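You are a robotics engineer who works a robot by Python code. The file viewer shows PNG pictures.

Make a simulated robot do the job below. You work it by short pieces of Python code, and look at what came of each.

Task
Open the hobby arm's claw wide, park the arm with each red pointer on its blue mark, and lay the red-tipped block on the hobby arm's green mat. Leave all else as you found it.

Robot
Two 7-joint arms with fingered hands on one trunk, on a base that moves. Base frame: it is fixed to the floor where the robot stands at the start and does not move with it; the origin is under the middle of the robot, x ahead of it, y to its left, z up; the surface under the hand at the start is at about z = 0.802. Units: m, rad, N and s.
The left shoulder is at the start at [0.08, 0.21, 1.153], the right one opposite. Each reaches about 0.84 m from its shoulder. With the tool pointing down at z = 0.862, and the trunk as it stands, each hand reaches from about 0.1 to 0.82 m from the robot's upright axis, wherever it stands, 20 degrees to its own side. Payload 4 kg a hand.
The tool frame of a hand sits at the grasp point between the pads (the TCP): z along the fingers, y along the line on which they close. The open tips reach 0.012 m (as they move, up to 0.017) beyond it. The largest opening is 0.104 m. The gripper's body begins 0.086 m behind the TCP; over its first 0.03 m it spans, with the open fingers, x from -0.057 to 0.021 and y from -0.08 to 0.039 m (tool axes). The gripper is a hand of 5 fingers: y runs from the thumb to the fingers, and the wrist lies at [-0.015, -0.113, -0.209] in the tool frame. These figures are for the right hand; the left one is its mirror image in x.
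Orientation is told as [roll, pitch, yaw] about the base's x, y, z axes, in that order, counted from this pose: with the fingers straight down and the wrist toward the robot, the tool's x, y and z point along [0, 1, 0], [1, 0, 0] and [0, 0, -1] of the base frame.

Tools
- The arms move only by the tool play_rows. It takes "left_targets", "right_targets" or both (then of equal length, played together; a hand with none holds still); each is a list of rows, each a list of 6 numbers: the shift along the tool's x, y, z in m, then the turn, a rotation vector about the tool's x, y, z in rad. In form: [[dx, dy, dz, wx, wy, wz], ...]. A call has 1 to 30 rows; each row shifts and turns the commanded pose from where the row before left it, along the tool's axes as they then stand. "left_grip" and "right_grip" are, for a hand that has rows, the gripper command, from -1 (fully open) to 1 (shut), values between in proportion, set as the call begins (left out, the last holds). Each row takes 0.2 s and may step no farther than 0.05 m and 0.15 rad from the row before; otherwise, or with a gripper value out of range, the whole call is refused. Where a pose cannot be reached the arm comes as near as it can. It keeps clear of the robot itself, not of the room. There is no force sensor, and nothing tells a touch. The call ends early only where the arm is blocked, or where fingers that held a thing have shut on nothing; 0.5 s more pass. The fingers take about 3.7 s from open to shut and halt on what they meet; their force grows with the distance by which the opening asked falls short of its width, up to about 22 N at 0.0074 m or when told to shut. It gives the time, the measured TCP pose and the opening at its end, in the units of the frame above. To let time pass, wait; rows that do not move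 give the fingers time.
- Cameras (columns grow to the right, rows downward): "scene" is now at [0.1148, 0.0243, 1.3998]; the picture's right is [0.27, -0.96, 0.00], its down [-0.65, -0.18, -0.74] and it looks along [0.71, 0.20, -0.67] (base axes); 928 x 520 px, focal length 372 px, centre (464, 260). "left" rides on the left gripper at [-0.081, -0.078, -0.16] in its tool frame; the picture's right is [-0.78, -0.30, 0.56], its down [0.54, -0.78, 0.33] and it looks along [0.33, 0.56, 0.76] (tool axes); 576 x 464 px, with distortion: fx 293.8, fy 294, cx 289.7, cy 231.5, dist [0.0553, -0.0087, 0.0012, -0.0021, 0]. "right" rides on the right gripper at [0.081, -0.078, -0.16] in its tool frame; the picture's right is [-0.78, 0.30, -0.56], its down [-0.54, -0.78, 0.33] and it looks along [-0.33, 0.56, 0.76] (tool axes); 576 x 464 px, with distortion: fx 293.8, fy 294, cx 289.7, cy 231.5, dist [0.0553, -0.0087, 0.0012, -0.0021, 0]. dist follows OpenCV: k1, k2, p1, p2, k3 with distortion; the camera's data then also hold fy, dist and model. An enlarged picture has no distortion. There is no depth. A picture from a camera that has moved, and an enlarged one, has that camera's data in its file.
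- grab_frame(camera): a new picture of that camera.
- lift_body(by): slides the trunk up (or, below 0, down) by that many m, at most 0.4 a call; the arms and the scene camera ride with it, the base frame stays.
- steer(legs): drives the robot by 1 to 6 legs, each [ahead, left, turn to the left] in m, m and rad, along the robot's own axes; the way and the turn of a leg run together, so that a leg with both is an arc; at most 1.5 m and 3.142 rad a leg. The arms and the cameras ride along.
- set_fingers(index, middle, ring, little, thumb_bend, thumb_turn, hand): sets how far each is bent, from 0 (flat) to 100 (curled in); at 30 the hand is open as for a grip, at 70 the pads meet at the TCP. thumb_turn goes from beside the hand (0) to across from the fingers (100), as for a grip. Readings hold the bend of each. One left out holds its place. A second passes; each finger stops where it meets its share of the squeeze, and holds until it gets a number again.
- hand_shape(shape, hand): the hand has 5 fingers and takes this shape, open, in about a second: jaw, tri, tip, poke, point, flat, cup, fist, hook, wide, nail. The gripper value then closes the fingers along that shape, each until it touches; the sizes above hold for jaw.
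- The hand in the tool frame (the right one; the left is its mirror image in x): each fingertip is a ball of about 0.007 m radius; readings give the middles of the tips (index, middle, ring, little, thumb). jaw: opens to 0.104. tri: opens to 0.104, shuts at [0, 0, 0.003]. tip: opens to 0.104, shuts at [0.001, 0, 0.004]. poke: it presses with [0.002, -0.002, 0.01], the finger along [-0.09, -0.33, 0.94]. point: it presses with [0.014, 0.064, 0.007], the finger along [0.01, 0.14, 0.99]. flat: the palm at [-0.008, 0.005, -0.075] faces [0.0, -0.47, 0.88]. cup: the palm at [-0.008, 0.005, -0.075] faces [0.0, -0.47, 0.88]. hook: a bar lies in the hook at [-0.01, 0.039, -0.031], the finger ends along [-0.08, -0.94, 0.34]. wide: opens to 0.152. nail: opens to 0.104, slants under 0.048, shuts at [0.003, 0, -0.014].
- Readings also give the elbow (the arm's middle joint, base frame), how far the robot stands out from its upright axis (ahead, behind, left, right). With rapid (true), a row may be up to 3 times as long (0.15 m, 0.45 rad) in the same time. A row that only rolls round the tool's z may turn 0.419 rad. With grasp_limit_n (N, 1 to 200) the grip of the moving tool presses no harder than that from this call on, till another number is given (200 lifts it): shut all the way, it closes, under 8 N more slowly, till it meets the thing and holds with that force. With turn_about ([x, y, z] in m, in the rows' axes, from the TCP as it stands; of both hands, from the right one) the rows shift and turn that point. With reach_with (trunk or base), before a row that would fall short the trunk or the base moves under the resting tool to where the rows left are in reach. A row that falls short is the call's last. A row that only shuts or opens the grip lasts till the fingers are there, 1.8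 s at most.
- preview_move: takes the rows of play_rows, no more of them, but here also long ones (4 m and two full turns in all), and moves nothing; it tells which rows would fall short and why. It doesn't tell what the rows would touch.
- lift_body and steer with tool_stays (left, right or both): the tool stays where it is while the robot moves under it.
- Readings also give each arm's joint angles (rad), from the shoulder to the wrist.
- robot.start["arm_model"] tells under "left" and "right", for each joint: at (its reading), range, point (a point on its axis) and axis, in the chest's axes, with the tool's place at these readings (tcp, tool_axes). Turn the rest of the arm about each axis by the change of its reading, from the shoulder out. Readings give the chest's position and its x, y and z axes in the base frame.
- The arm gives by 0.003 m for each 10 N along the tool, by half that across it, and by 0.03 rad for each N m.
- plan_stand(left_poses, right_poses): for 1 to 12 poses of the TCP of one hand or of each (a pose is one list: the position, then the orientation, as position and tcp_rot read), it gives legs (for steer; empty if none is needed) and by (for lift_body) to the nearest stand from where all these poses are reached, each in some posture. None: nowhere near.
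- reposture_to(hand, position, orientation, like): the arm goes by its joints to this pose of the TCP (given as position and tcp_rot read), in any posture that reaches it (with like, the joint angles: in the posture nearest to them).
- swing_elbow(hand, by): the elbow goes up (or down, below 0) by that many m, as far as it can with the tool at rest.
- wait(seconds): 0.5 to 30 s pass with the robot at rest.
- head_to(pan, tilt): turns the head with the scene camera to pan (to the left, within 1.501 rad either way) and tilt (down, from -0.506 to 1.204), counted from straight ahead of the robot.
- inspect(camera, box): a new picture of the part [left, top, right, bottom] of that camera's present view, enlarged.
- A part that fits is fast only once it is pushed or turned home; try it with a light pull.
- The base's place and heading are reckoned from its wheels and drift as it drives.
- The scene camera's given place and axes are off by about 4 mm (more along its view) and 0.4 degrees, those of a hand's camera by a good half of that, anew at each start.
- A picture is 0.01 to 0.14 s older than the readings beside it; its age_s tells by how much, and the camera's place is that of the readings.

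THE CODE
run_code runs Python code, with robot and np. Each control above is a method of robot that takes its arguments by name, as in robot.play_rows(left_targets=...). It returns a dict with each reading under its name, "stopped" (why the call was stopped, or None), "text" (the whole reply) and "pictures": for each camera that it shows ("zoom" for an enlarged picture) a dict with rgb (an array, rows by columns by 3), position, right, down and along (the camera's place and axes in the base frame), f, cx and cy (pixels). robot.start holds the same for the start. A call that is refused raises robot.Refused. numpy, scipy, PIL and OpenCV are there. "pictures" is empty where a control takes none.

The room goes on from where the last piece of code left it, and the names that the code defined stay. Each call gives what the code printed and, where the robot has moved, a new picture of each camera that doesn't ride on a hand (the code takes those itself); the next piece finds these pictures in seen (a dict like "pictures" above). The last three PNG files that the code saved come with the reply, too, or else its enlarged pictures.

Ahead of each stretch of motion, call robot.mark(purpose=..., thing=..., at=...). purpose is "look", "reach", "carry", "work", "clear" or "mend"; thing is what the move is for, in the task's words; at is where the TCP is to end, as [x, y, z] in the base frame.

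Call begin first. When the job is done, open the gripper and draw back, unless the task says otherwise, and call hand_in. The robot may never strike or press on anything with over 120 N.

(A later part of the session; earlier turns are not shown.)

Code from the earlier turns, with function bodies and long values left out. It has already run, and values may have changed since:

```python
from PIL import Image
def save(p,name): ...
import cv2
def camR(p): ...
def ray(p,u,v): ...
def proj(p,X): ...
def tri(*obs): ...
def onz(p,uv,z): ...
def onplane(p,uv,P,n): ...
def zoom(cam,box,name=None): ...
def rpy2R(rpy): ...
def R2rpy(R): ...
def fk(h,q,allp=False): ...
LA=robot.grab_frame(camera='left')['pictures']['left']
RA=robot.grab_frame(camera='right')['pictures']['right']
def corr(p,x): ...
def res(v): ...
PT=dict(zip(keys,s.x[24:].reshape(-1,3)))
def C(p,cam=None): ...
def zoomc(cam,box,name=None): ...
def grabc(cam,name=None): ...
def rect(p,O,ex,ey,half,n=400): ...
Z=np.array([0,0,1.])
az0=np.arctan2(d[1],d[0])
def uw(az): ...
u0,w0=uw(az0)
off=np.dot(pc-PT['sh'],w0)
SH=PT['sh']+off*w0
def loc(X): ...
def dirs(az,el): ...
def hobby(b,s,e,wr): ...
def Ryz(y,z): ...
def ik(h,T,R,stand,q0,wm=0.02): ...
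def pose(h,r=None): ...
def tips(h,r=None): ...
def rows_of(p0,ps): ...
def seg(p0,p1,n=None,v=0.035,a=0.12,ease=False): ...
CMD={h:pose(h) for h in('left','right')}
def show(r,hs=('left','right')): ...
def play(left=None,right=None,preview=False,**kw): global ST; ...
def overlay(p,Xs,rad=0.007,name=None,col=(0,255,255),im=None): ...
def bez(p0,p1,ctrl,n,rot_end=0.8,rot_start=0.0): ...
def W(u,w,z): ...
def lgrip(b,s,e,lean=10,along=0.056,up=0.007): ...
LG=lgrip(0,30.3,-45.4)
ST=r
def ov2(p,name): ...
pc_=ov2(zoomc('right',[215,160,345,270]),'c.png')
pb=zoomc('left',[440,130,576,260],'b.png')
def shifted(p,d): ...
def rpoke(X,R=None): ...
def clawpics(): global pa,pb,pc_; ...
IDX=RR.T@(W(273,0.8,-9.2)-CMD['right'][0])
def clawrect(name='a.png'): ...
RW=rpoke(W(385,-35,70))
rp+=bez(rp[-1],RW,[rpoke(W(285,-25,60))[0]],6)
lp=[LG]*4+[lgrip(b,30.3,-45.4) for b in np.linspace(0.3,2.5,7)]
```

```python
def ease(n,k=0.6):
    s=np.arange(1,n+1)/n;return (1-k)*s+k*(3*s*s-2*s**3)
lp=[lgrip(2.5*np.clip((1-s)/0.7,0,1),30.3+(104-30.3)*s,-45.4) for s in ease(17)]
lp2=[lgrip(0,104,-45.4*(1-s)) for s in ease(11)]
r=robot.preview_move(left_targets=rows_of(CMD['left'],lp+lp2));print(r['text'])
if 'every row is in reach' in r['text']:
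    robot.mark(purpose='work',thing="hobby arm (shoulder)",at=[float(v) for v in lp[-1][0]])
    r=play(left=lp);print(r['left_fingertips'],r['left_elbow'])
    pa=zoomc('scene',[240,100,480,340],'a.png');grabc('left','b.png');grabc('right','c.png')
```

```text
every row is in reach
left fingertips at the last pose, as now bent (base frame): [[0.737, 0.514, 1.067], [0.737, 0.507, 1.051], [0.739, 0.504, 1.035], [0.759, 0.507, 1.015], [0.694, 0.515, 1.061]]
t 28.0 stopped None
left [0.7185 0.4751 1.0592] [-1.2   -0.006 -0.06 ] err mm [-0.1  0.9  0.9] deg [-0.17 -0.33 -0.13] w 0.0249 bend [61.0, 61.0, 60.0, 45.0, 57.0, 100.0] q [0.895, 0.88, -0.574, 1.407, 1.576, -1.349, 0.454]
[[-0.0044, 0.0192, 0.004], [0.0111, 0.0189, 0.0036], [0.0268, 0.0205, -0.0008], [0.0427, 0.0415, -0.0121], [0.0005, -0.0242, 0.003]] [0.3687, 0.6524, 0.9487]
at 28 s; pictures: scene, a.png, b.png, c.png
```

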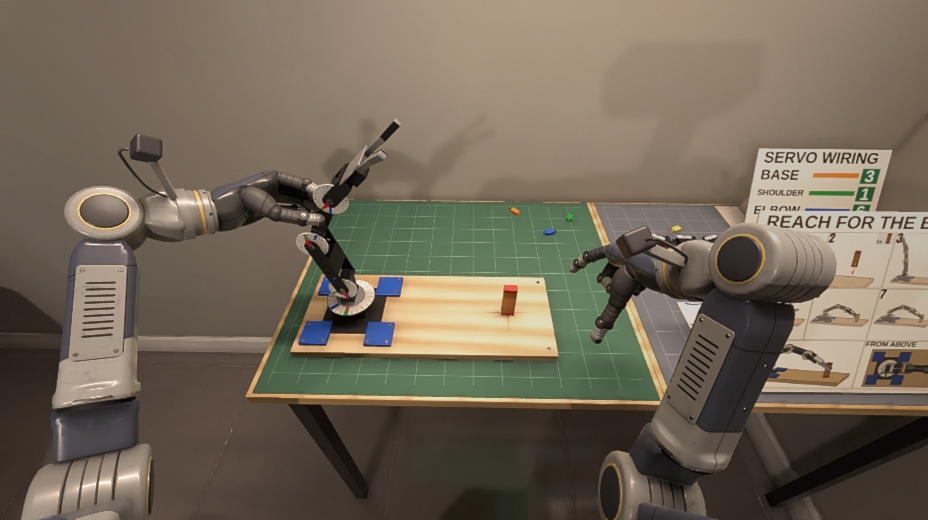

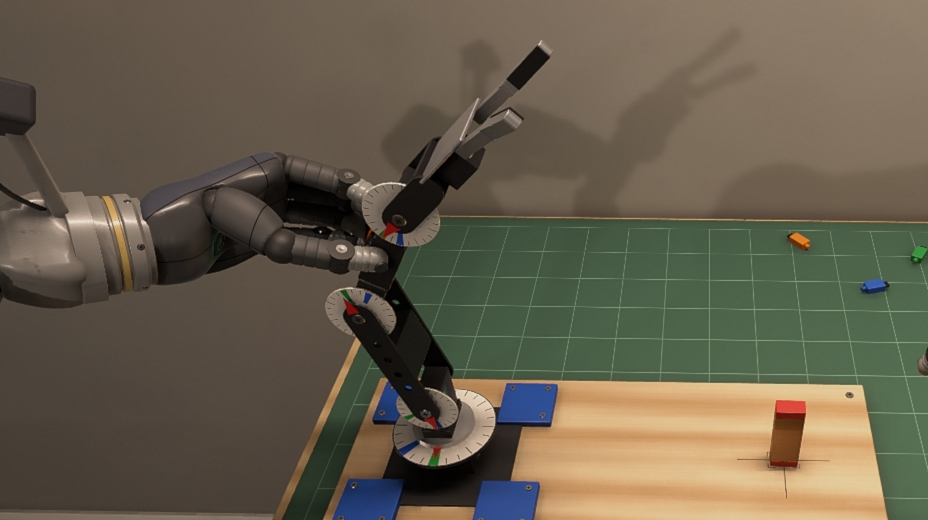

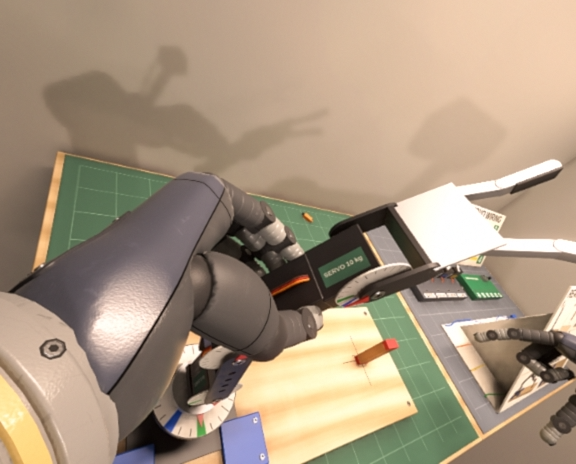

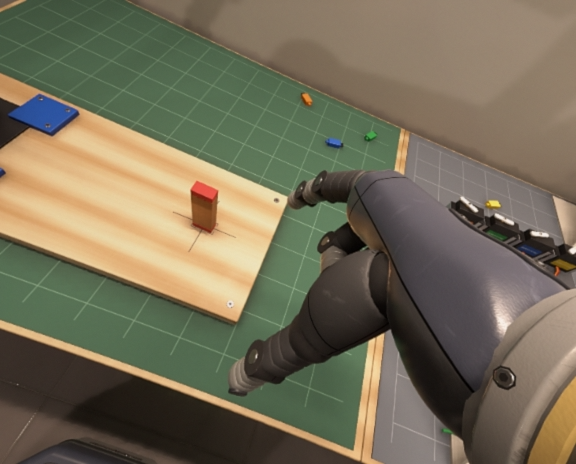

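```python
lp2=[lgrip(0,104,-45.4*(1-s),along=0.056+0.001*s) for s in ease(12)]
robot.mark(purpose='work',thing="hobby arm (elbow)",at=[float(v) for v in lp2[-1][0]])
r=play(left=lp2);print(r['left_fingertips'],r['left_elbow'])
def dials(b,s,e,wr,name='a.png',half=0.032):
    global DZ
    H=hobby(b,s,e,wr);S=grabc('scene');u,w=uw(az0+np.radians(b));ims=[];raw=[];DZ=[]
    for O in (SH,H['E'],H['W']):
        c=proj(S,O-0.0205*w)[0];p=zoomc('scene',[c[0]-45,c[1]-26,c[0]+45,c[1]+26]);DZ.append(p)
        im=rect(p,O-0.0205*w,u,Z,half);cv2.drawMarker(im,(200,200),(255,255,0));ims.append(im)
        raw.append(p['rgb'][60:460,264:664])
    Image.fromarray(np.vstack([np.hstack(ims),np.hstack(raw)])).save(name)
dials(0,104,0,-15);pa=zoomc('scene',[180,60,480,340],'b.png');grabc('left','c.png')
```

```text
t 30.8 stopped None
left [0.7212 0.5103 1.0644] [-1.981 -0.006 -0.053] err mm [ 0.1 -7.6  4. ] deg [ 0.48 -0.37  0.28] w 0.0246 bend [61.0, 61.0, 60.0, 45.0, 58.0, 100.0] q [0.766, 0.611, -0.319, 1.157, 2.056, -1.302, 0.342]
[[-0.0044, 0.0192, 0.004], [0.0118, 0.0191, 0.0024], [0.0279, 0.021, 0.0004], [0.0427, 0.0415, -0.0121], [0.0005, -0.0242, 0.003]] [0.3444, 0.5893, 0.8951]
at 31 s; pictures: scene, a.png, b.png, c.png
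```

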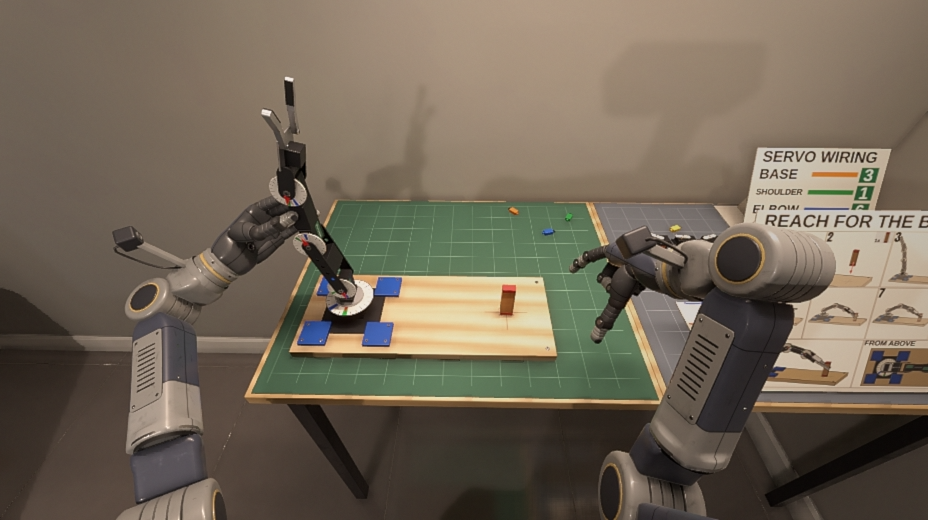

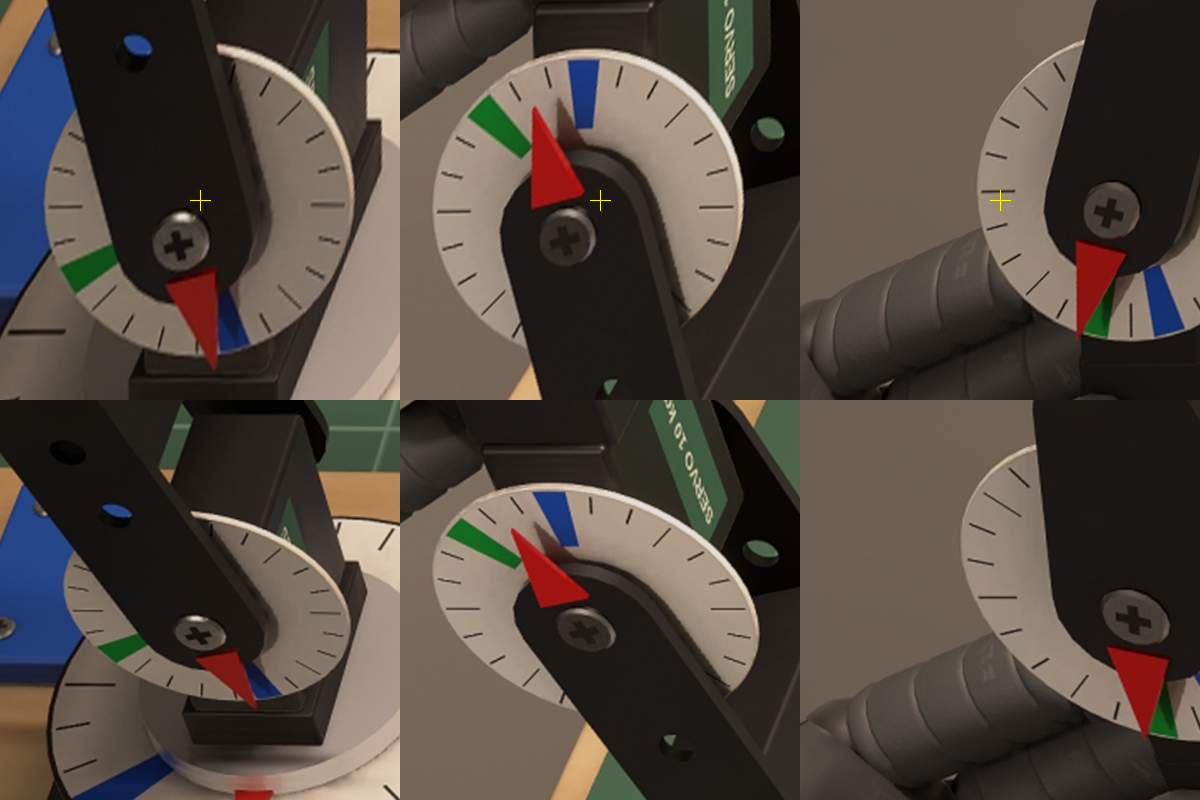

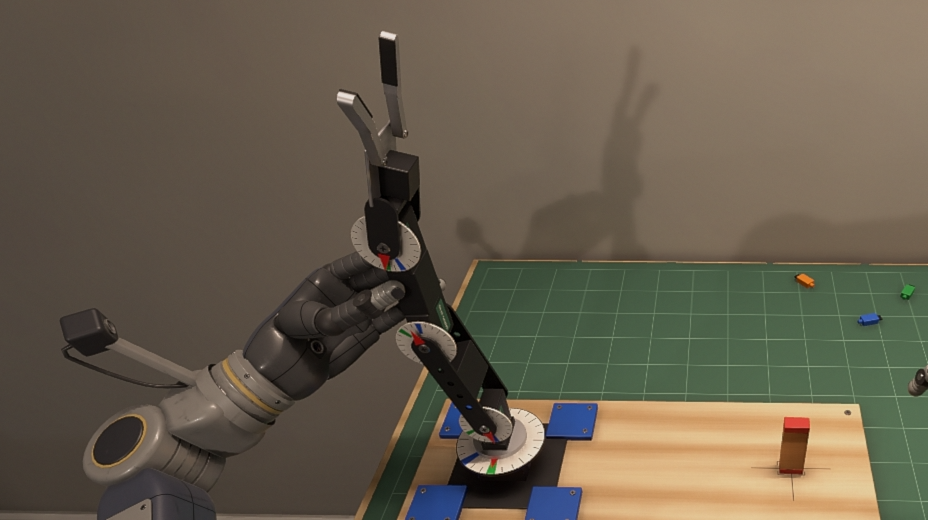

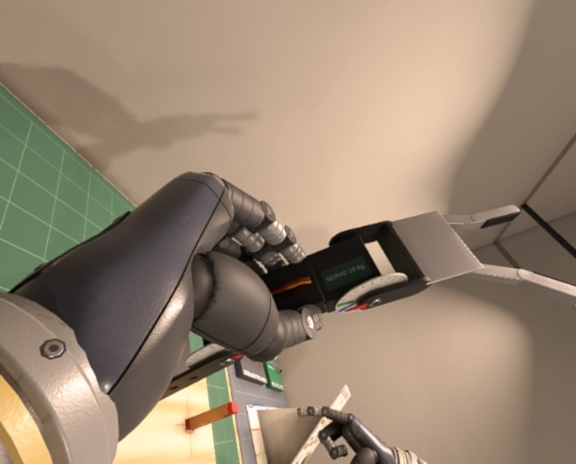

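```python
print(ST['text'])
def tcp_from_cam(h):
    p=robot.grab_frame(camera=h)['pictures'][h];ref={'left':LA,'right':RA}[h]
    T0,R0_=REF[h];Rc=R0_.T@camR(ref);tc=R0_.T@(ref['position']-T0)
    R=camR(p)@np.linalg.inv(Rc);return p['position']-R@tc,R
REF={'left':(np.array([0.6154,0.571,1.0396]),rpy2R([-0.003,0.0,-0.063])),'right':(np.array([0.632,0.1541,0.9891]),rpy2R([-0.003,0.002,-0.061]))}
T,R=tcp_from_cam('left');print(T,R2rpy(R),CMD['left'][0])
def fkw(h,r):
    t,A=fk(h,r[h+'_joint angles']);Cx=np.array(r['chest axes']).T;return Cx@t+r['chest position']
print(fkw('left',ST))
p=zoomc('scene',[230,170,350,270]);overlay(p,tips('left'),name='a.png')
p=zoomc('left',[220,190,420,370]);overlay(p,tips('left'),name='b.png')
ov2(zoomc('scene',[300,240,560,370]),'c.png')
```

```text
t: 30.8
left_position: [0.7212, 0.5103, 1.0644]
left_tcp_rot: [-1.981, -0.006, -0.053]
left_width: 0.0246
left_shape: jaw
left_bend: [61.0, 61.0, 60.0, 45.0, 58.0, 100.0]
left_fingertips: [[-0.0044, 0.0192, 0.004], [0.0118, 0.0191, 0.0024], [0.0279, 0.021, 0.0004], [0.0427, 0.0415, -0.0121], [0.0005, -0.0242, 0.003]]
left_joint angles: [0.766, 0.611, -0.319, 1.157, 2.056, -1.302, 0.342]
left_elbow: [0.3444, 0.5893, 0.8951]
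right_position: [0.5932, 0.0792, 0.9718]
right_tcp_rot: [0.349, 0.004, -0.062]
right_width: 0.1082
right_shape: fingers
right_bend: [29.0, 100.0, 99.0, 99.0, 32.0, 98.0]
right_fingertips: [[0.0136, 0.0623, 0.0006], [-0.0099, -0.0075, -0.0581], [-0.0251, -0.0095, -0.062], [-0.0372, -0.011, -0.0647], [0.0045, -0.0603, 0.0014]]
right_joint angles: [-0.009, 0.604, 0.209, 2.051, 0.312, -2.018, 0.143]
right_elbow: [0.3548, 0.0592, 0.8968]
left joints allow a turn about the tool's z of: [1.396, -1.571]
trunk travel left (down, up): [-0.528, 0.312]
robot x, y, heading: [0.137, 0.2802, -0.067]
stands out: [0.626, 0.27, 0.506, 0.304]
chest position: [0.1398, 0.2776, 1.1519]
chest axes: [[0.998, -0.0624, -0.0034], [0.0624, 0.998, 0.0013], [0.0033, -0.0015, 1.0]]
head pan, tilt: [0.028, 0.759]
[0.7206 0.5099 1.0624] [-1.9851 -0.0034 -0.0496] [0.7211 0.5179 1.0604]
[0.7178 0.5091 1.0648]
at 31 s; pictures: a.png, b.png, c.png
```

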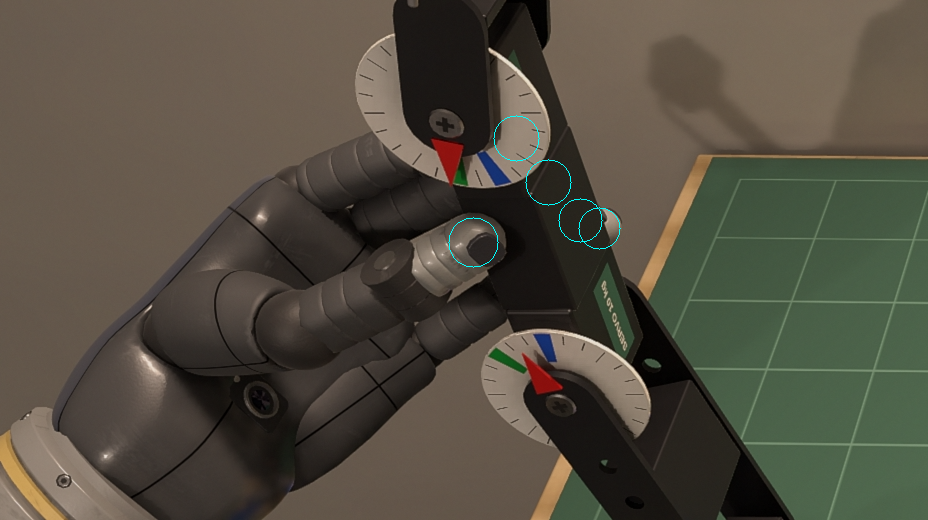

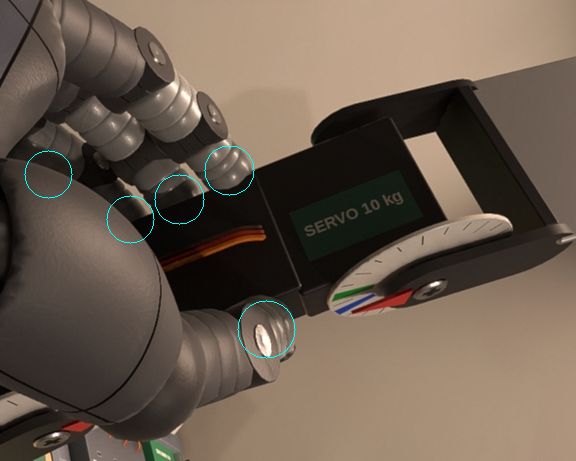

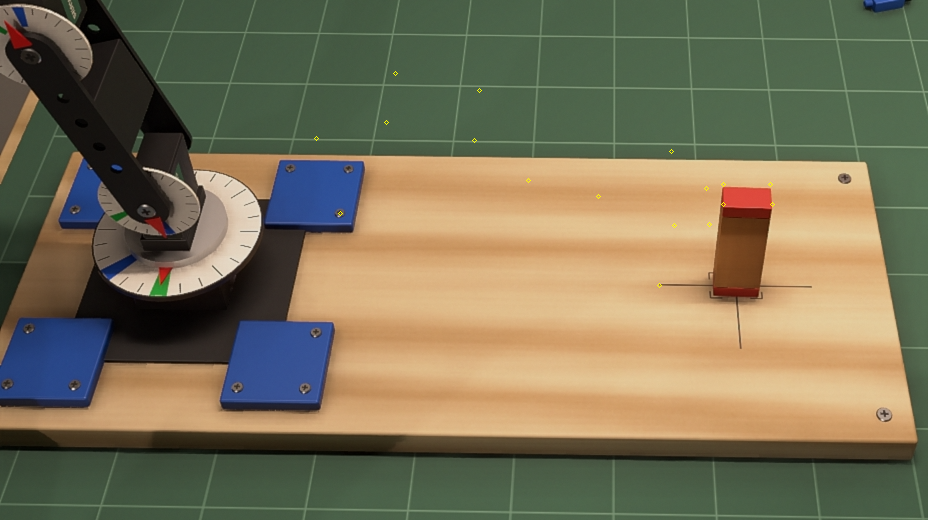

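```python
def angs(X0,X1,X2):
    a=[loc(X) for X in (X0,X1,X2)];d1=a[1]-a[0];d2=a[2]-a[1]
    s=np.degrees(np.arctan2(d1[2],d1[0]));f=np.degrees(np.arctan2(d2[2],d2[0]))
    print('sh',a[0]*1000,'L',np.linalg.norm(d1)*1000,np.linalg.norm(d2)*1000,'s',s,'fore',f,'e',f-s);return s,f-s
Xs=[onplane(p,uv,PT['sh'],w0) for p,uv in zip(DZ,[(463,296),(448,291),(598,279)])]
s_,e_=angs(*Xs)
def wire(p,b,s,e,wr,name=None,claw=41):
    H=hobby(b,s,e,wr);im=p['rgb'].copy();w=H['w']
    def cp(c,ww,n): return H['W']+(c*H['c3']+ww*w+n*H['n3'])/1000
    def line(Xs,col=(0,255,255)):
        uv=proj(p,np.array(Xs));cv2.polylines(im,[np.round(uv).astype(np.int32)],False,col,1)
    line([SH-off*w,H['E']-off*w,H['W']-off*w],(255,255,0))
    line([cp(34.7,-25.5,5.4),cp(77.7,-25.3,5.4),cp(77.7,25.3,5.4),cp(34.7,25.5,5.4)])
    for n in(2,-8):
        line([cp(105,9,n),cp(139,9,n),cp(141,12.7,n),cp(139,16.5,n),cp(105,16.5,n)])
    a=np.radians(-claw);M=np.array([[np.cos(a),-np.sin(a)],[np.sin(a),np.cos(a)]])
    for n in (2,-8): line([cp(*(M@(np.array(q)-[70,-21])+[70,-21]),n) for q in((70,-21),(105,-12.7),(141,-12.7))])
    if name: Image.fromarray(im).save(name)
    return im
wire(zoomc('scene',[230,65,340,210]),0.3,s_,e_,-14,'a.png');wire(zoomc('left',[320,160,576,330]),0.3,s_,e_,-14,'b.png')
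def rpush(b,s,e,wr,gap=0.0,lean=72,c=122,ww=12.3):
    H=hobby(b,s,e,wr);l=np.radians(lean);u,w=uw(az0+np.radians(b))
    return rpoke(H['W']+(c*H['c3']+ww*w+(-8-6.5-gap)*H['n3'])/1000,Ryz(w,-np.cos(l)*Z-np.sin(l)*u))
RP=rpush(0.3,s_,e_,-14,gap=18,lean=78);print(RP[0])
rp=bez(CMD['right'],RP,[RP[0]+[-0.02,-0.16,0.0]],16)
r=robot.preview_move(right_targets=rows_of(CMD['right'],rp+[rpush(0.3,s_,e_,wr,lean=78-(wr+14)/3) for wr in(-14,-4,6,15)]+[rpush(0.3,s_,0,15,lean=64)]));print(r['text'])
```

```text
sh [ -0.1065 -26.555   -0.5614] L 105.53682824410978 100.12146140675338 s 104.99571833498749 fore 90.59931248930127 e -14.396405845686218
[0.6642 0.4392 1.2063]
every row is in reach
right fingertips at the last pose, as now bent (base frame): [[0.733, 0.571, 1.221], [0.66, 0.512, 1.225], [0.656, 0.502, 1.213], [0.655, 0.494, 1.203], [0.61, 0.575, 1.211]]
at 31 s; pictures: scene, a.png, b.png
```

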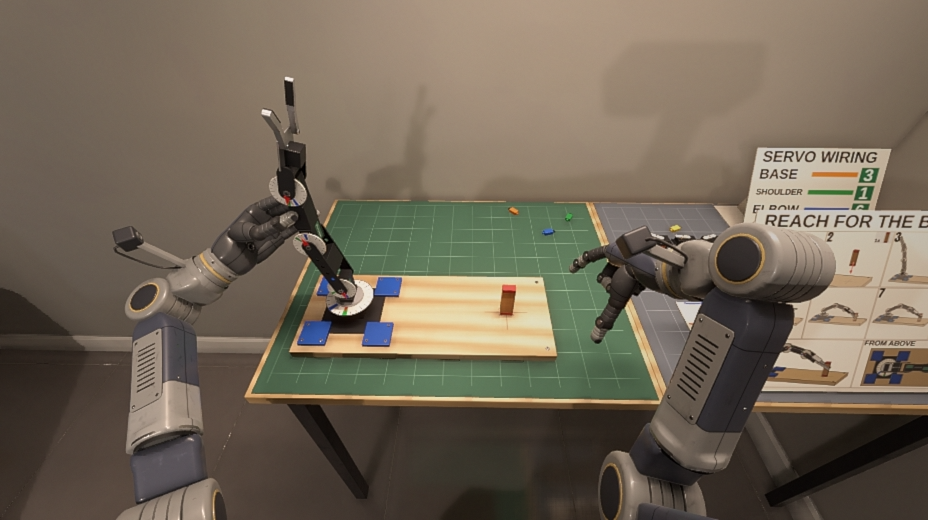

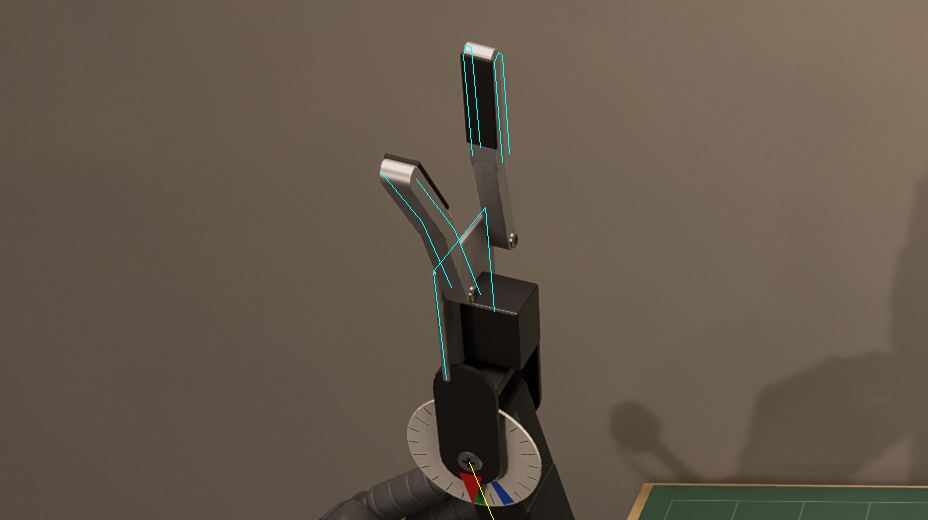

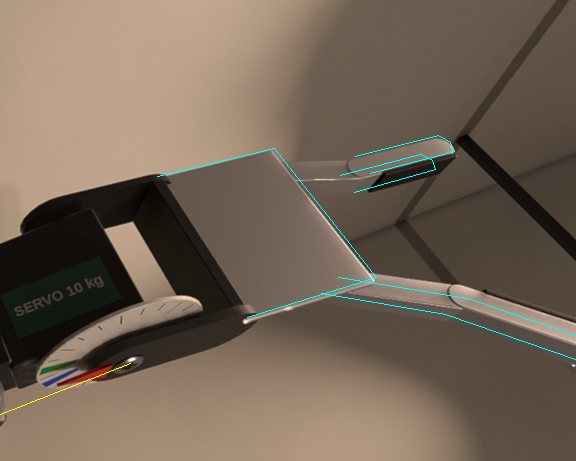

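```python
LN=(lgrip(0.3,105,-12.5,along=0.0565)[0],CMD['left'][1]);print(LN[0]-CMD['left'][0])
RP=rpush(0.3,s_,e_,-14,gap=14,lean=78,c=124)
rp=bez(CMD['right'],RP,[RP[0]+[-0.02,-0.16,0.0]],17)
robot.mark(purpose='reach',thing="hobby arm (wrist)",at=[float(v) for v in RP[0]])
r=play(left=seg(CMD['left'],LN,3),right=rp);print(r['chest position'],r['right_fingertips'][0])
def pushpics(b,s,e,wr):
    global pa,pb,pc_
    H=hobby(b,s,e,wr);X=H['W']+0.07*H['c3'];c=proj(grabc('scene'),X)[0]
    T,R=CMD['right'];I=[T+R@IDX]
    pa=zoomc('scene',[c[0]-70,c[1]-80,c[0]+70,c[1]+70]);overlay(pa,I,im=wire(pa,b,s,e,wr),name='a.png')
    c=proj(grabc('left'),X)[0]
    pb=zoomc('left',[max(0,c[0]-150),c[1]-90,min(576,c[0]+110),c[1]+110]);overlay(pb,I,im=wire(pb,b,s,e,wr),name='b.png')
    pc_=zoomc('right',[200,140,420,340]);overlay(pc_,I,im=wire(pc_,b,s,e,wr),name='c.png')
pushpics(0.3,s_,e_,-14)
```

```text
[-0.0007 -0.0093  0.0021]
t 35.4 stopped None
left [0.7194 0.508  1.0642] [-1.989  0.    -0.045] err mm [-1.  -0.6  1.7] deg [ 0.04 -0.    0.73] w 0.0249 bend [61.0, 61.0, 60.0, 45.0, 58.0, 100.0] q [0.784, 0.602, -0.354, 1.182, 2.066, -1.276, 0.351]
right [0.6633 0.4401 1.2118] [ 1.364  0.002 -0.058] err mm [-1.  -2.5  2.6] deg [ 0.16  0.11 -0.31] w 0.1081 bend [29.0, 100.0, 99.0, 99.0, 32.0, 98.0] q [-0.469, 0.997, -0.103, 1.625, 0.428, -1.222, 1.314]
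[0.1419, 0.2818, 1.1524] [0.0136, 0.0623, 0.0006]
at 35 s; pictures: scene, a.png, b.png, c.png
```

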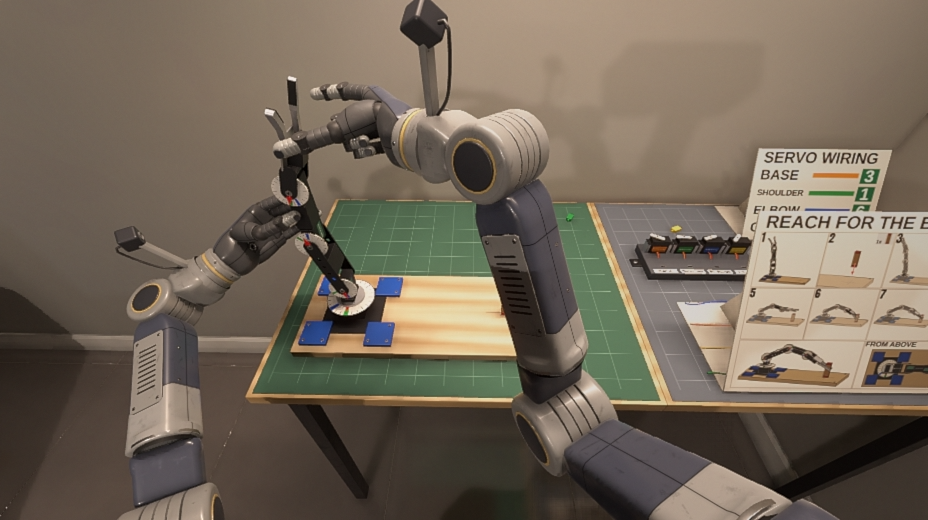

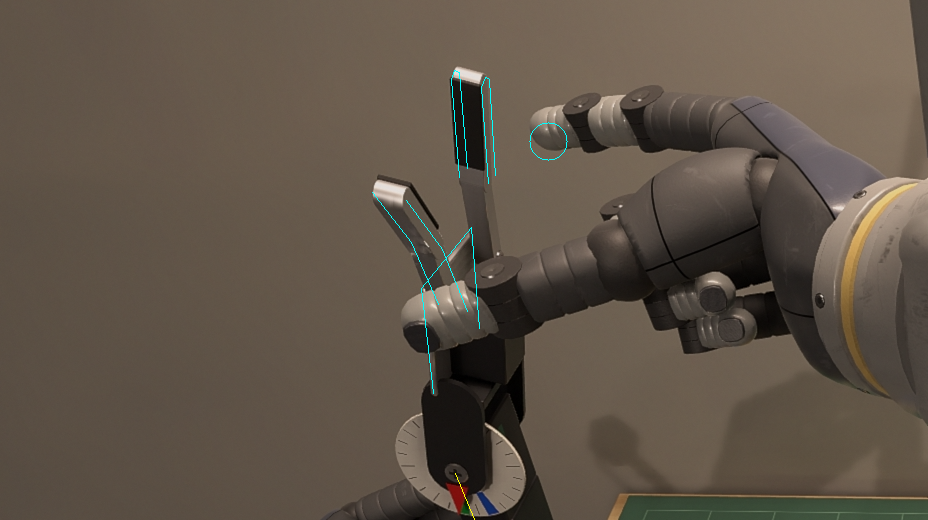

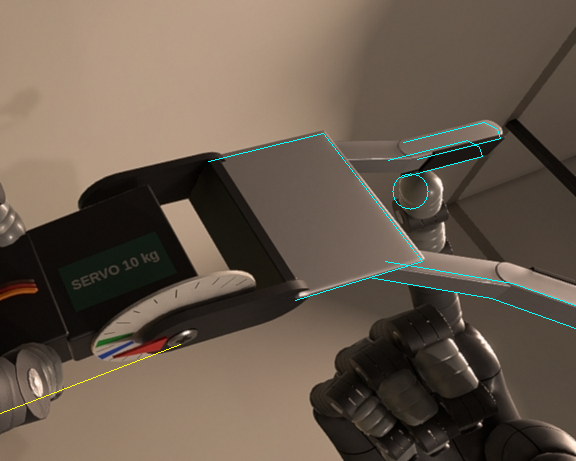

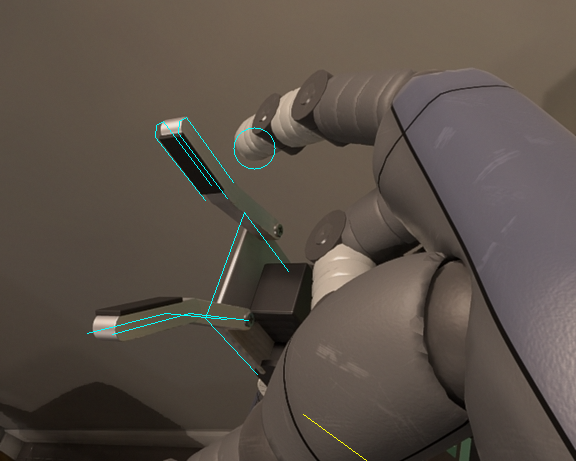

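```python
def cl(X,b,s,e,wr):
    H=hobby(b,s,e,wr);d=X-H['W'];return np.array([d@H['c3'],d@H['w'],d@H['n3']])*1000
XI,e=tri((pa,(550,128)),(pb,(420,187)),(pc_,(253,140)));print('idx',cl(XI,0.3,s_,e_,-14),e,CMD['right'][1].T@(XI-CMD['right'][0]))
X,e=tri((pa,(470,73)),(pc_,(173,125)));print('ftip',cl(X,0.3,s_,e_,-14),e)
X,e=tri((pa,(470,73)),(pc_,(173,125)),(pb,(497,137)));print('ftip',cl(X,0.3,s_,e_,-14),e)
X,e=tri((pa,(612,207)),(pc_,(324,243)));print('midPIP',cl(X,0.3,s_,e_,-14),e)
```

```text
idx [128.4042  12.7988 -29.2467] [0.0003, 0.001, 0.0012] [ 0.0156  0.0653 -0.0011]
ftip [139.8829  13.5986  -3.3079] [0.001, 0.001]
ftip [141.5023  11.8706  -3.4165] [0.0001, 0.0022, 0.0023]
midPIP [124.5116 -28.5982 -62.8305] [0.0019, 0.0019]
at 35 s; pictures: none, as the robot has not moved
```

```python
IDX=np.array([0.0156,0.0653,-0.001])
rp=[rpush(0.3,s_,e_,-14,gap=g,lean=78,c=127,ww=12.0) for g in (8,3,0)]+[rpush(0.3,s_,e_,wr,lean=78-(wr+14)/3,c=127,ww=12.0) for wr in(-12.5,-10.5,-8,-5.5,-3.5,-2)]
robot.mark(purpose='work',thing="hobby arm (wrist)",at=[float(v) for v in rpush(0.3,s_,e_,15,lean=68,c=127)[0]])
r=play(right=rp);show(r,['left']);print(r['chest position'],r['right_fingertips'][0])
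pushpics(0.3,s_,e_,-2)
```

```text
t 37.5 stopped None
right [0.6648 0.4793 1.2199] [ 1.296  0.005 -0.057] err mm [-0.8 -2.8  2. ] deg [ 0.27  0.27 -0.25] w 0.1087 bend [28.0, 100.0, 99.0, 99.0, 32.0, 98.0] q [-0.532, 1.1, -0.147, 1.506, 0.353, -1.237, 1.351]
t 37.5 stopped None
left [0.7194 0.508  1.0642] [-1.989  0.    -0.045] err mm [-1.  -0.6  1.7] deg [ 0.04 -0.    0.73] w 0.0249 bend [61.0, 61.0, 60.0, 45.0, 58.0, 100.0] q [0.784, 0.602, -0.354, 1.182, 2.066, -1.276, 0.351]
[0.142, 0.2819, 1.1524] [0.0127, 0.063, -0.0006]
at 37 s; pictures: scene, a.png, b.png, c.png
```

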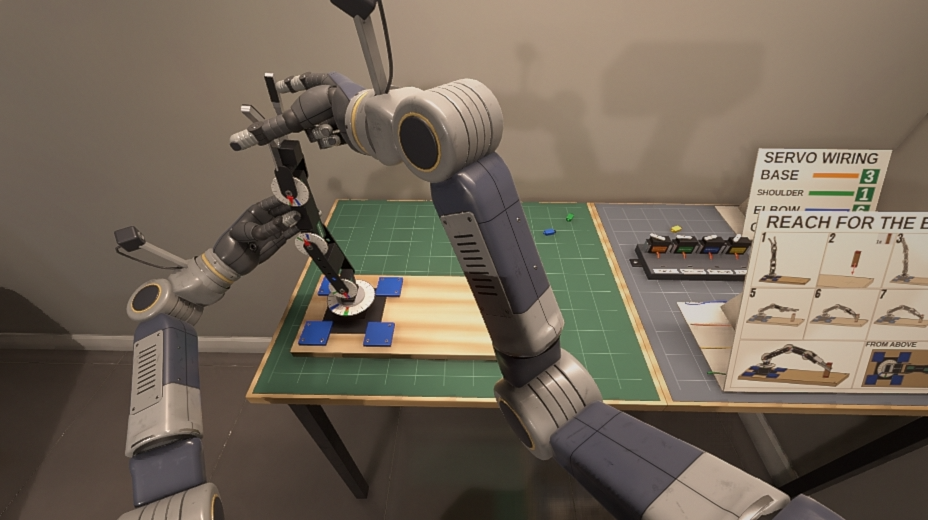

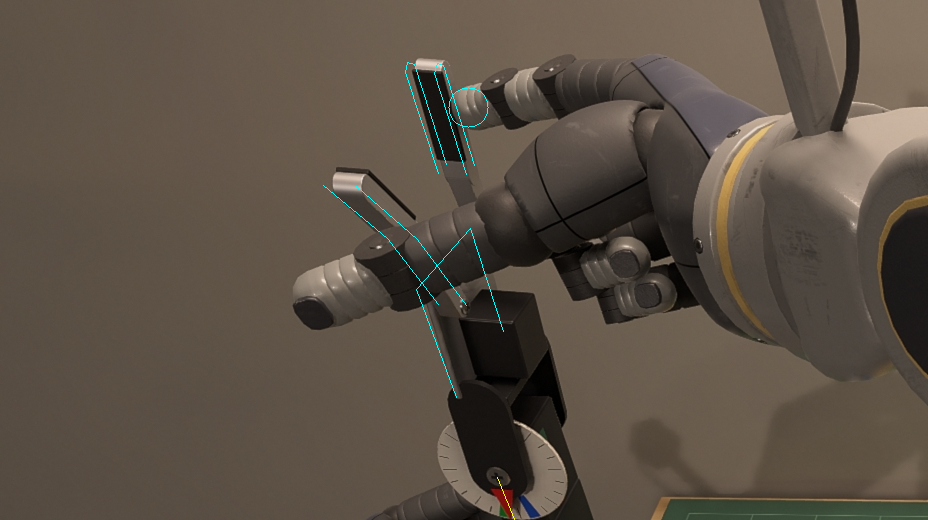

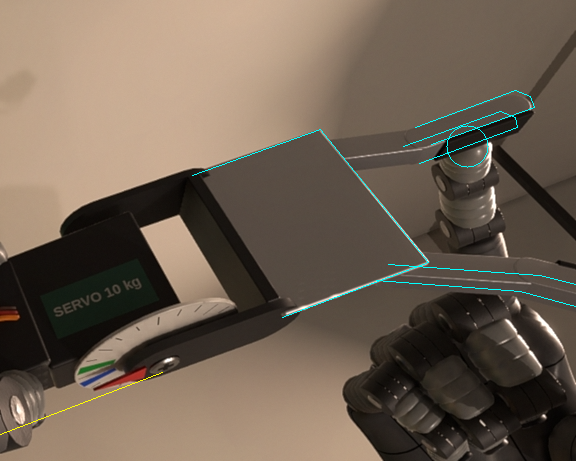

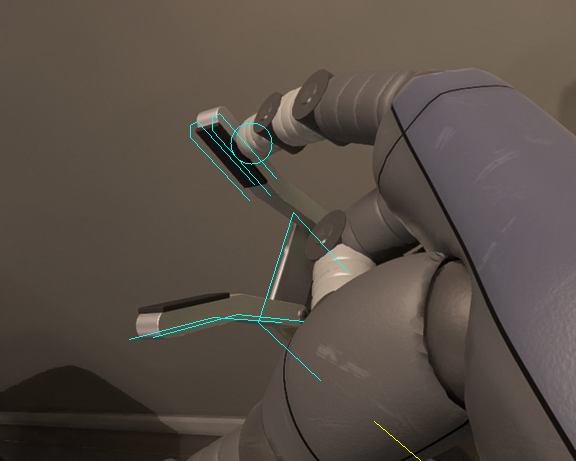

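```python
rp=[rpush(0.3,s_,e_,wr,lean=78-(wr+14)/3,c=127,ww=12.0) for wr in -2+18.3*ease(8)]
r=play(right=rp);show(r,['left']);print(r['chest position'],r['right_fingertips'][0])
pushpics(0.3,s_,e_,15);dials(0.3,s_,e_,15,'b.png')
```

```text
t 39.3 stopped None
right [0.6665 0.5197 1.2212] [ 1.185 -0.001 -0.054] err mm [-1.2 -1.4  3.7] deg [-0.01 -0.06 -0.08] w 0.1079 bend [29.0, 100.0, 99.0, 99.0, 32.0, 98.0] q [-0.593, 1.216, -0.201, 1.346, 0.288, -1.262, 1.354]
t 39.3 stopped None
left [0.7194 0.508  1.0642] [-1.989  0.    -0.045] err mm [-1.  -0.6  1.7] deg [ 0.04 -0.    0.73] w 0.0249 bend [61.0, 61.0, 60.0, 45.0, 58.0, 100.0] q [0.784, 0.602, -0.354, 1.183, 2.066, -1.276, 0.351]
[0.1419, 0.2822, 1.1524] [0.0142, 0.063, 0.0007]
at 39 s; pictures: scene, a.png, c.png, b.png
```

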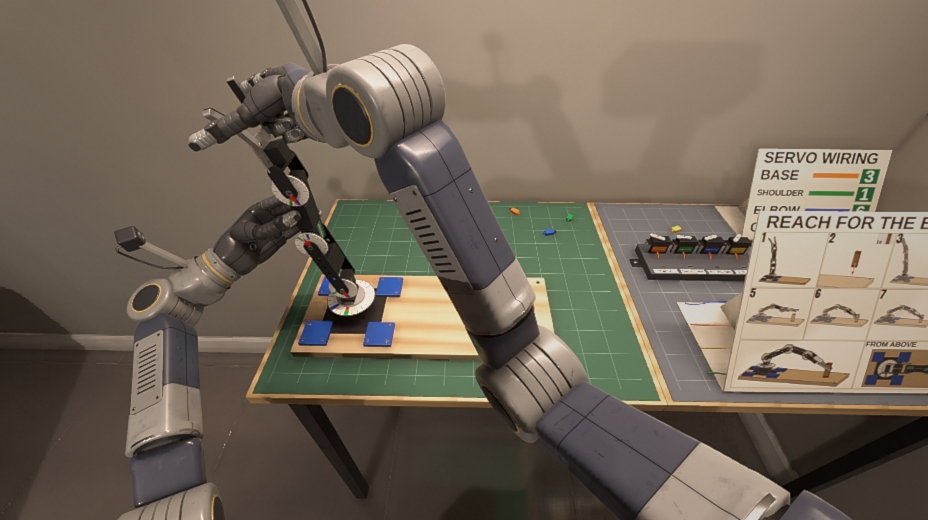

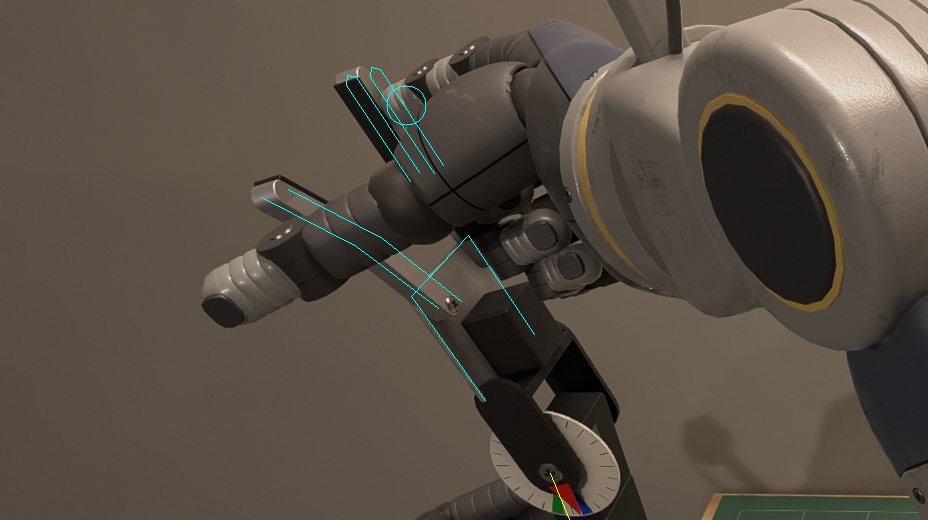

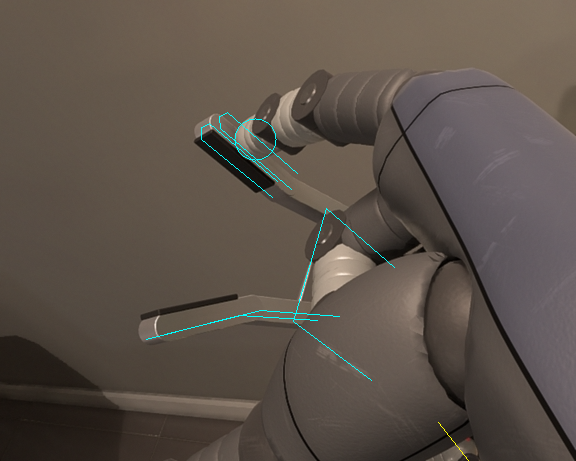

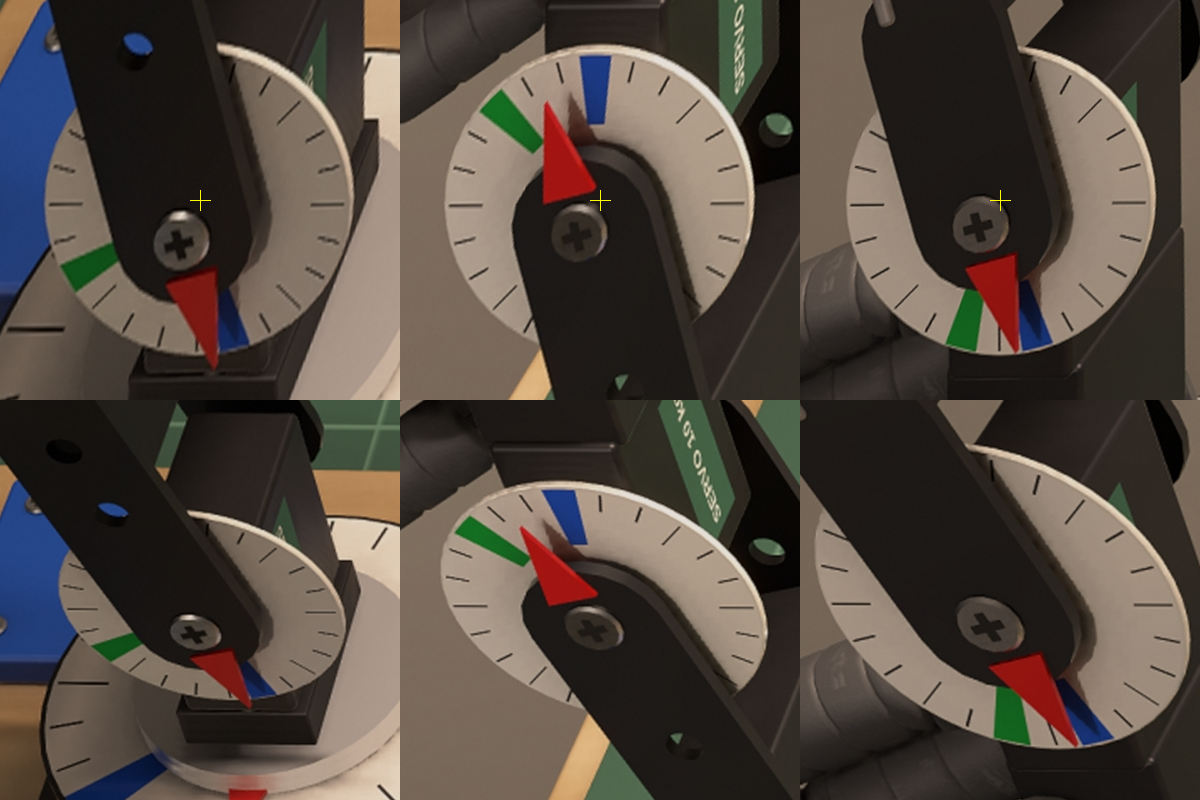

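```python
def rfore(e,gap=0.0,lean=74,along=88):
    H=hobby(0.3,105,e,0);l=np.radians(lean);u,w=uw(az0+np.radians(0.3))
    return rpoke(H['E']+(along*H['c2']-1.5*w+(-10.3-6.5-gap)*H['n2'])/1000,Ryz(w,-np.cos(l)*Z-np.sin(l)*u))
RP=rfore(-15,gap=6,lean=80)
rp=bez(CMD['right'],RP,[CMD['right'][0]+0.085*u0+0.01*Z,RP[0]+0.06*u0+0.005*Z],12)
print(np.array([loc(T+R@IDX) for T,R in rp])*1000)
r=robot.preview_move(right_targets=rows_of(CMD['right'],rp+[rfore(0,lean=76)]));print(r['text'])
if 'every row is in reach' in r['text']:
    robot.mark(purpose='reach',thing="hobby arm (elbow)",at=[float(v) for v in RP[0]])
    r=play(right=rp);print(r['chest position'],r['right_fingertips'][0])
    T,R=CMD['right'];I=[T+R@IDX]
    overlay(zoomc('scene',[220,70,420,270]),I,name='a.png');overlay(grabc('right'),I,name='b.png');overlay(grabc('left'),I,name='c.png')
```

```text
[[-40.0848  11.6535 328.15  ]
 [-25.0336  11.2786 325.8422]
 [ -8.6868  10.434  318.5352]
 [  6.6327   9.0548 305.2485]
 [ 18.9697   7.2139 286.566 ]
 [ 26.9326   5.1064 264.4868]
 [ 29.8312   2.9988 241.8708]
 [ 27.7475   1.1574 221.6598]
 [ 21.5321  -0.2224 206.0912]
 [ 12.6552  -1.0682 196.1123]
 [  3.1991  -1.4446 191.2096]
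 [ -4.4457  -1.5233 189.712 ]]
every row is in reach
right fingertips at the last pose, as now bent (base frame): [[0.716, 0.505, 1.096], [0.642, 0.447, 1.087], [0.639, 0.44, 1.073], [0.638, 0.434, 1.062], [0.593, 0.512, 1.086]]
t 42.1 stopped None
right [0.6519 0.4767 1.0806] [ 1.398  0.001 -0.056] err mm [ 0.  -1.5  1.8] deg [ 0.1   0.05 -0.2 ] w 0.1079 bend [29.0, 100.0, 99.0, 99.0, 32.0, 98.0] q [-0.536, 0.637, -0.143, 1.62, 0.384, -0.834, 1.25]
[0.1417, 0.2819, 1.1524] [0.0142, 0.063, 0.0007]
at 42 s; pictures: scene, a.png, b.png, c.png
```

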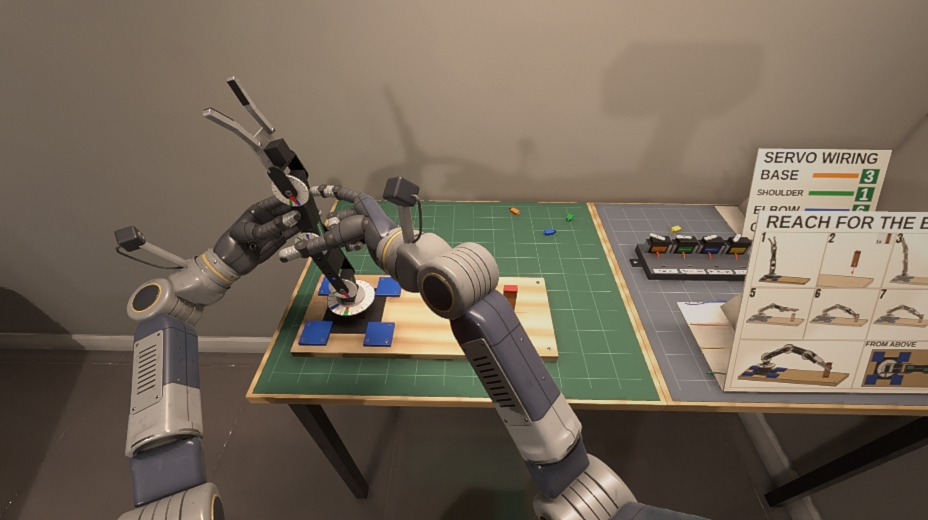

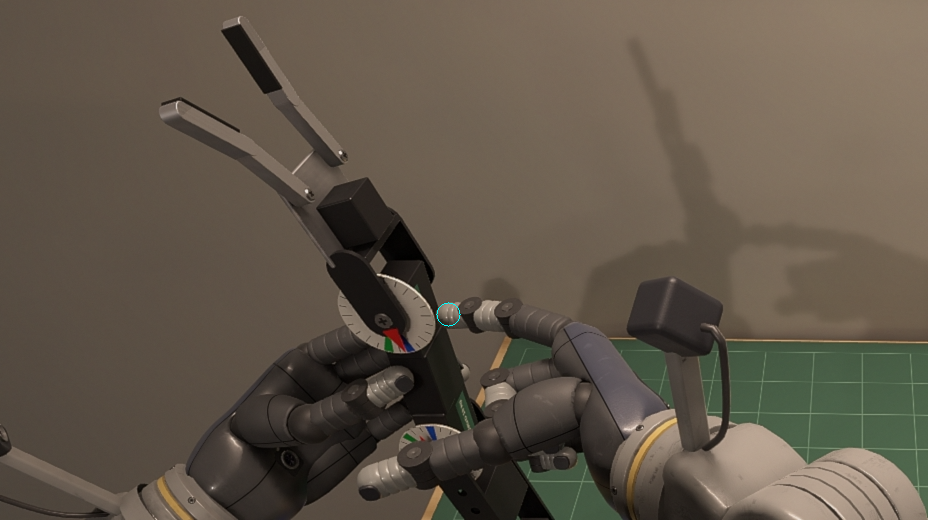

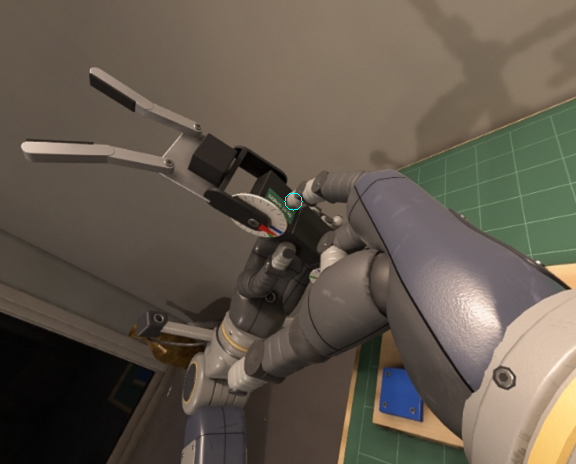

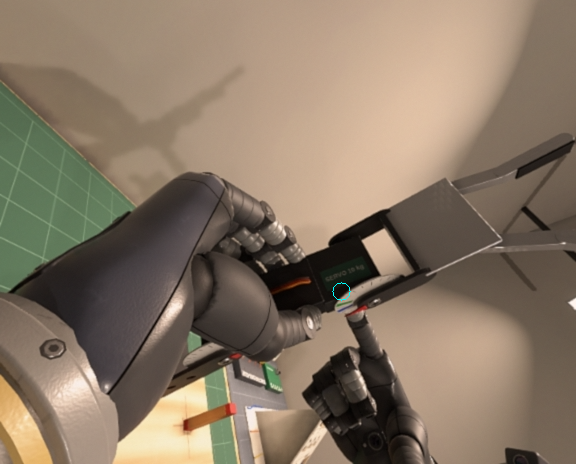

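```python
es=-15+13.5*ease(8)
rp=[rfore(-15,gap=2,lean=80)]+[rfore(e,lean=80-(e+15)/3) for e in es]
RL=CMD['left'][1]
lp=[LN]+[(lgrip(0.3,105,-12.5+12.5*s,along=0.056)[0],RL) for s in ease(8)]
robot.mark(purpose='work',thing="hobby arm (elbow)",at=[float(v) for v in rp[-1][0]])
r=play(left=lp,right=rp);print(r['chest position'],r['right_fingertips'][0],r['left_fingertips'])
wire(zoomc('scene',[160,60,420,330]),0.3,105,0,15,'a.png');dials(0.3,105,0,15,'b.png');wire(zoomc('left',[220,150,576,440]),0.3,105,0,15,'c.png')
```

```text
t 44.3 stopped None
left [0.7201 0.5193 1.0611] [-1.992 -0.001 -0.049] err mm [-0.9 -1.1  2.5] deg [-0.14 -0.05  0.5 ] w 0.025 bend [61.0, 61.0, 59.0, 45.0, 58.0, 100.0] q [0.791, 0.616, -0.344, 1.143, 2.077, -1.306, 0.339]
right [0.6533 0.5017 1.0826] [ 1.319 -0.003 -0.059] err mm [ 0.1 -2.2  2.1] deg [ 0.06 -0.18 -0.37] w 0.1087 bend [28.0, 100.0, 99.0, 99.0, 32.0, 98.0] q [-0.585, 0.719, -0.161, 1.559, 0.284, -0.897, 1.297]
[0.1405, 0.28, 1.1532] [0.0129, 0.0629, 0.0005] [[-0.0061, 0.0193, 0.0038], [0.0099, 0.0193, 0.0039], [0.0278, 0.021, -0.0001], [0.0427, 0.0415, -0.0121], [0.0005, -0.0242, 0.003]]
at 44 s; pictures: scene, a.png, b.png, c.png
```

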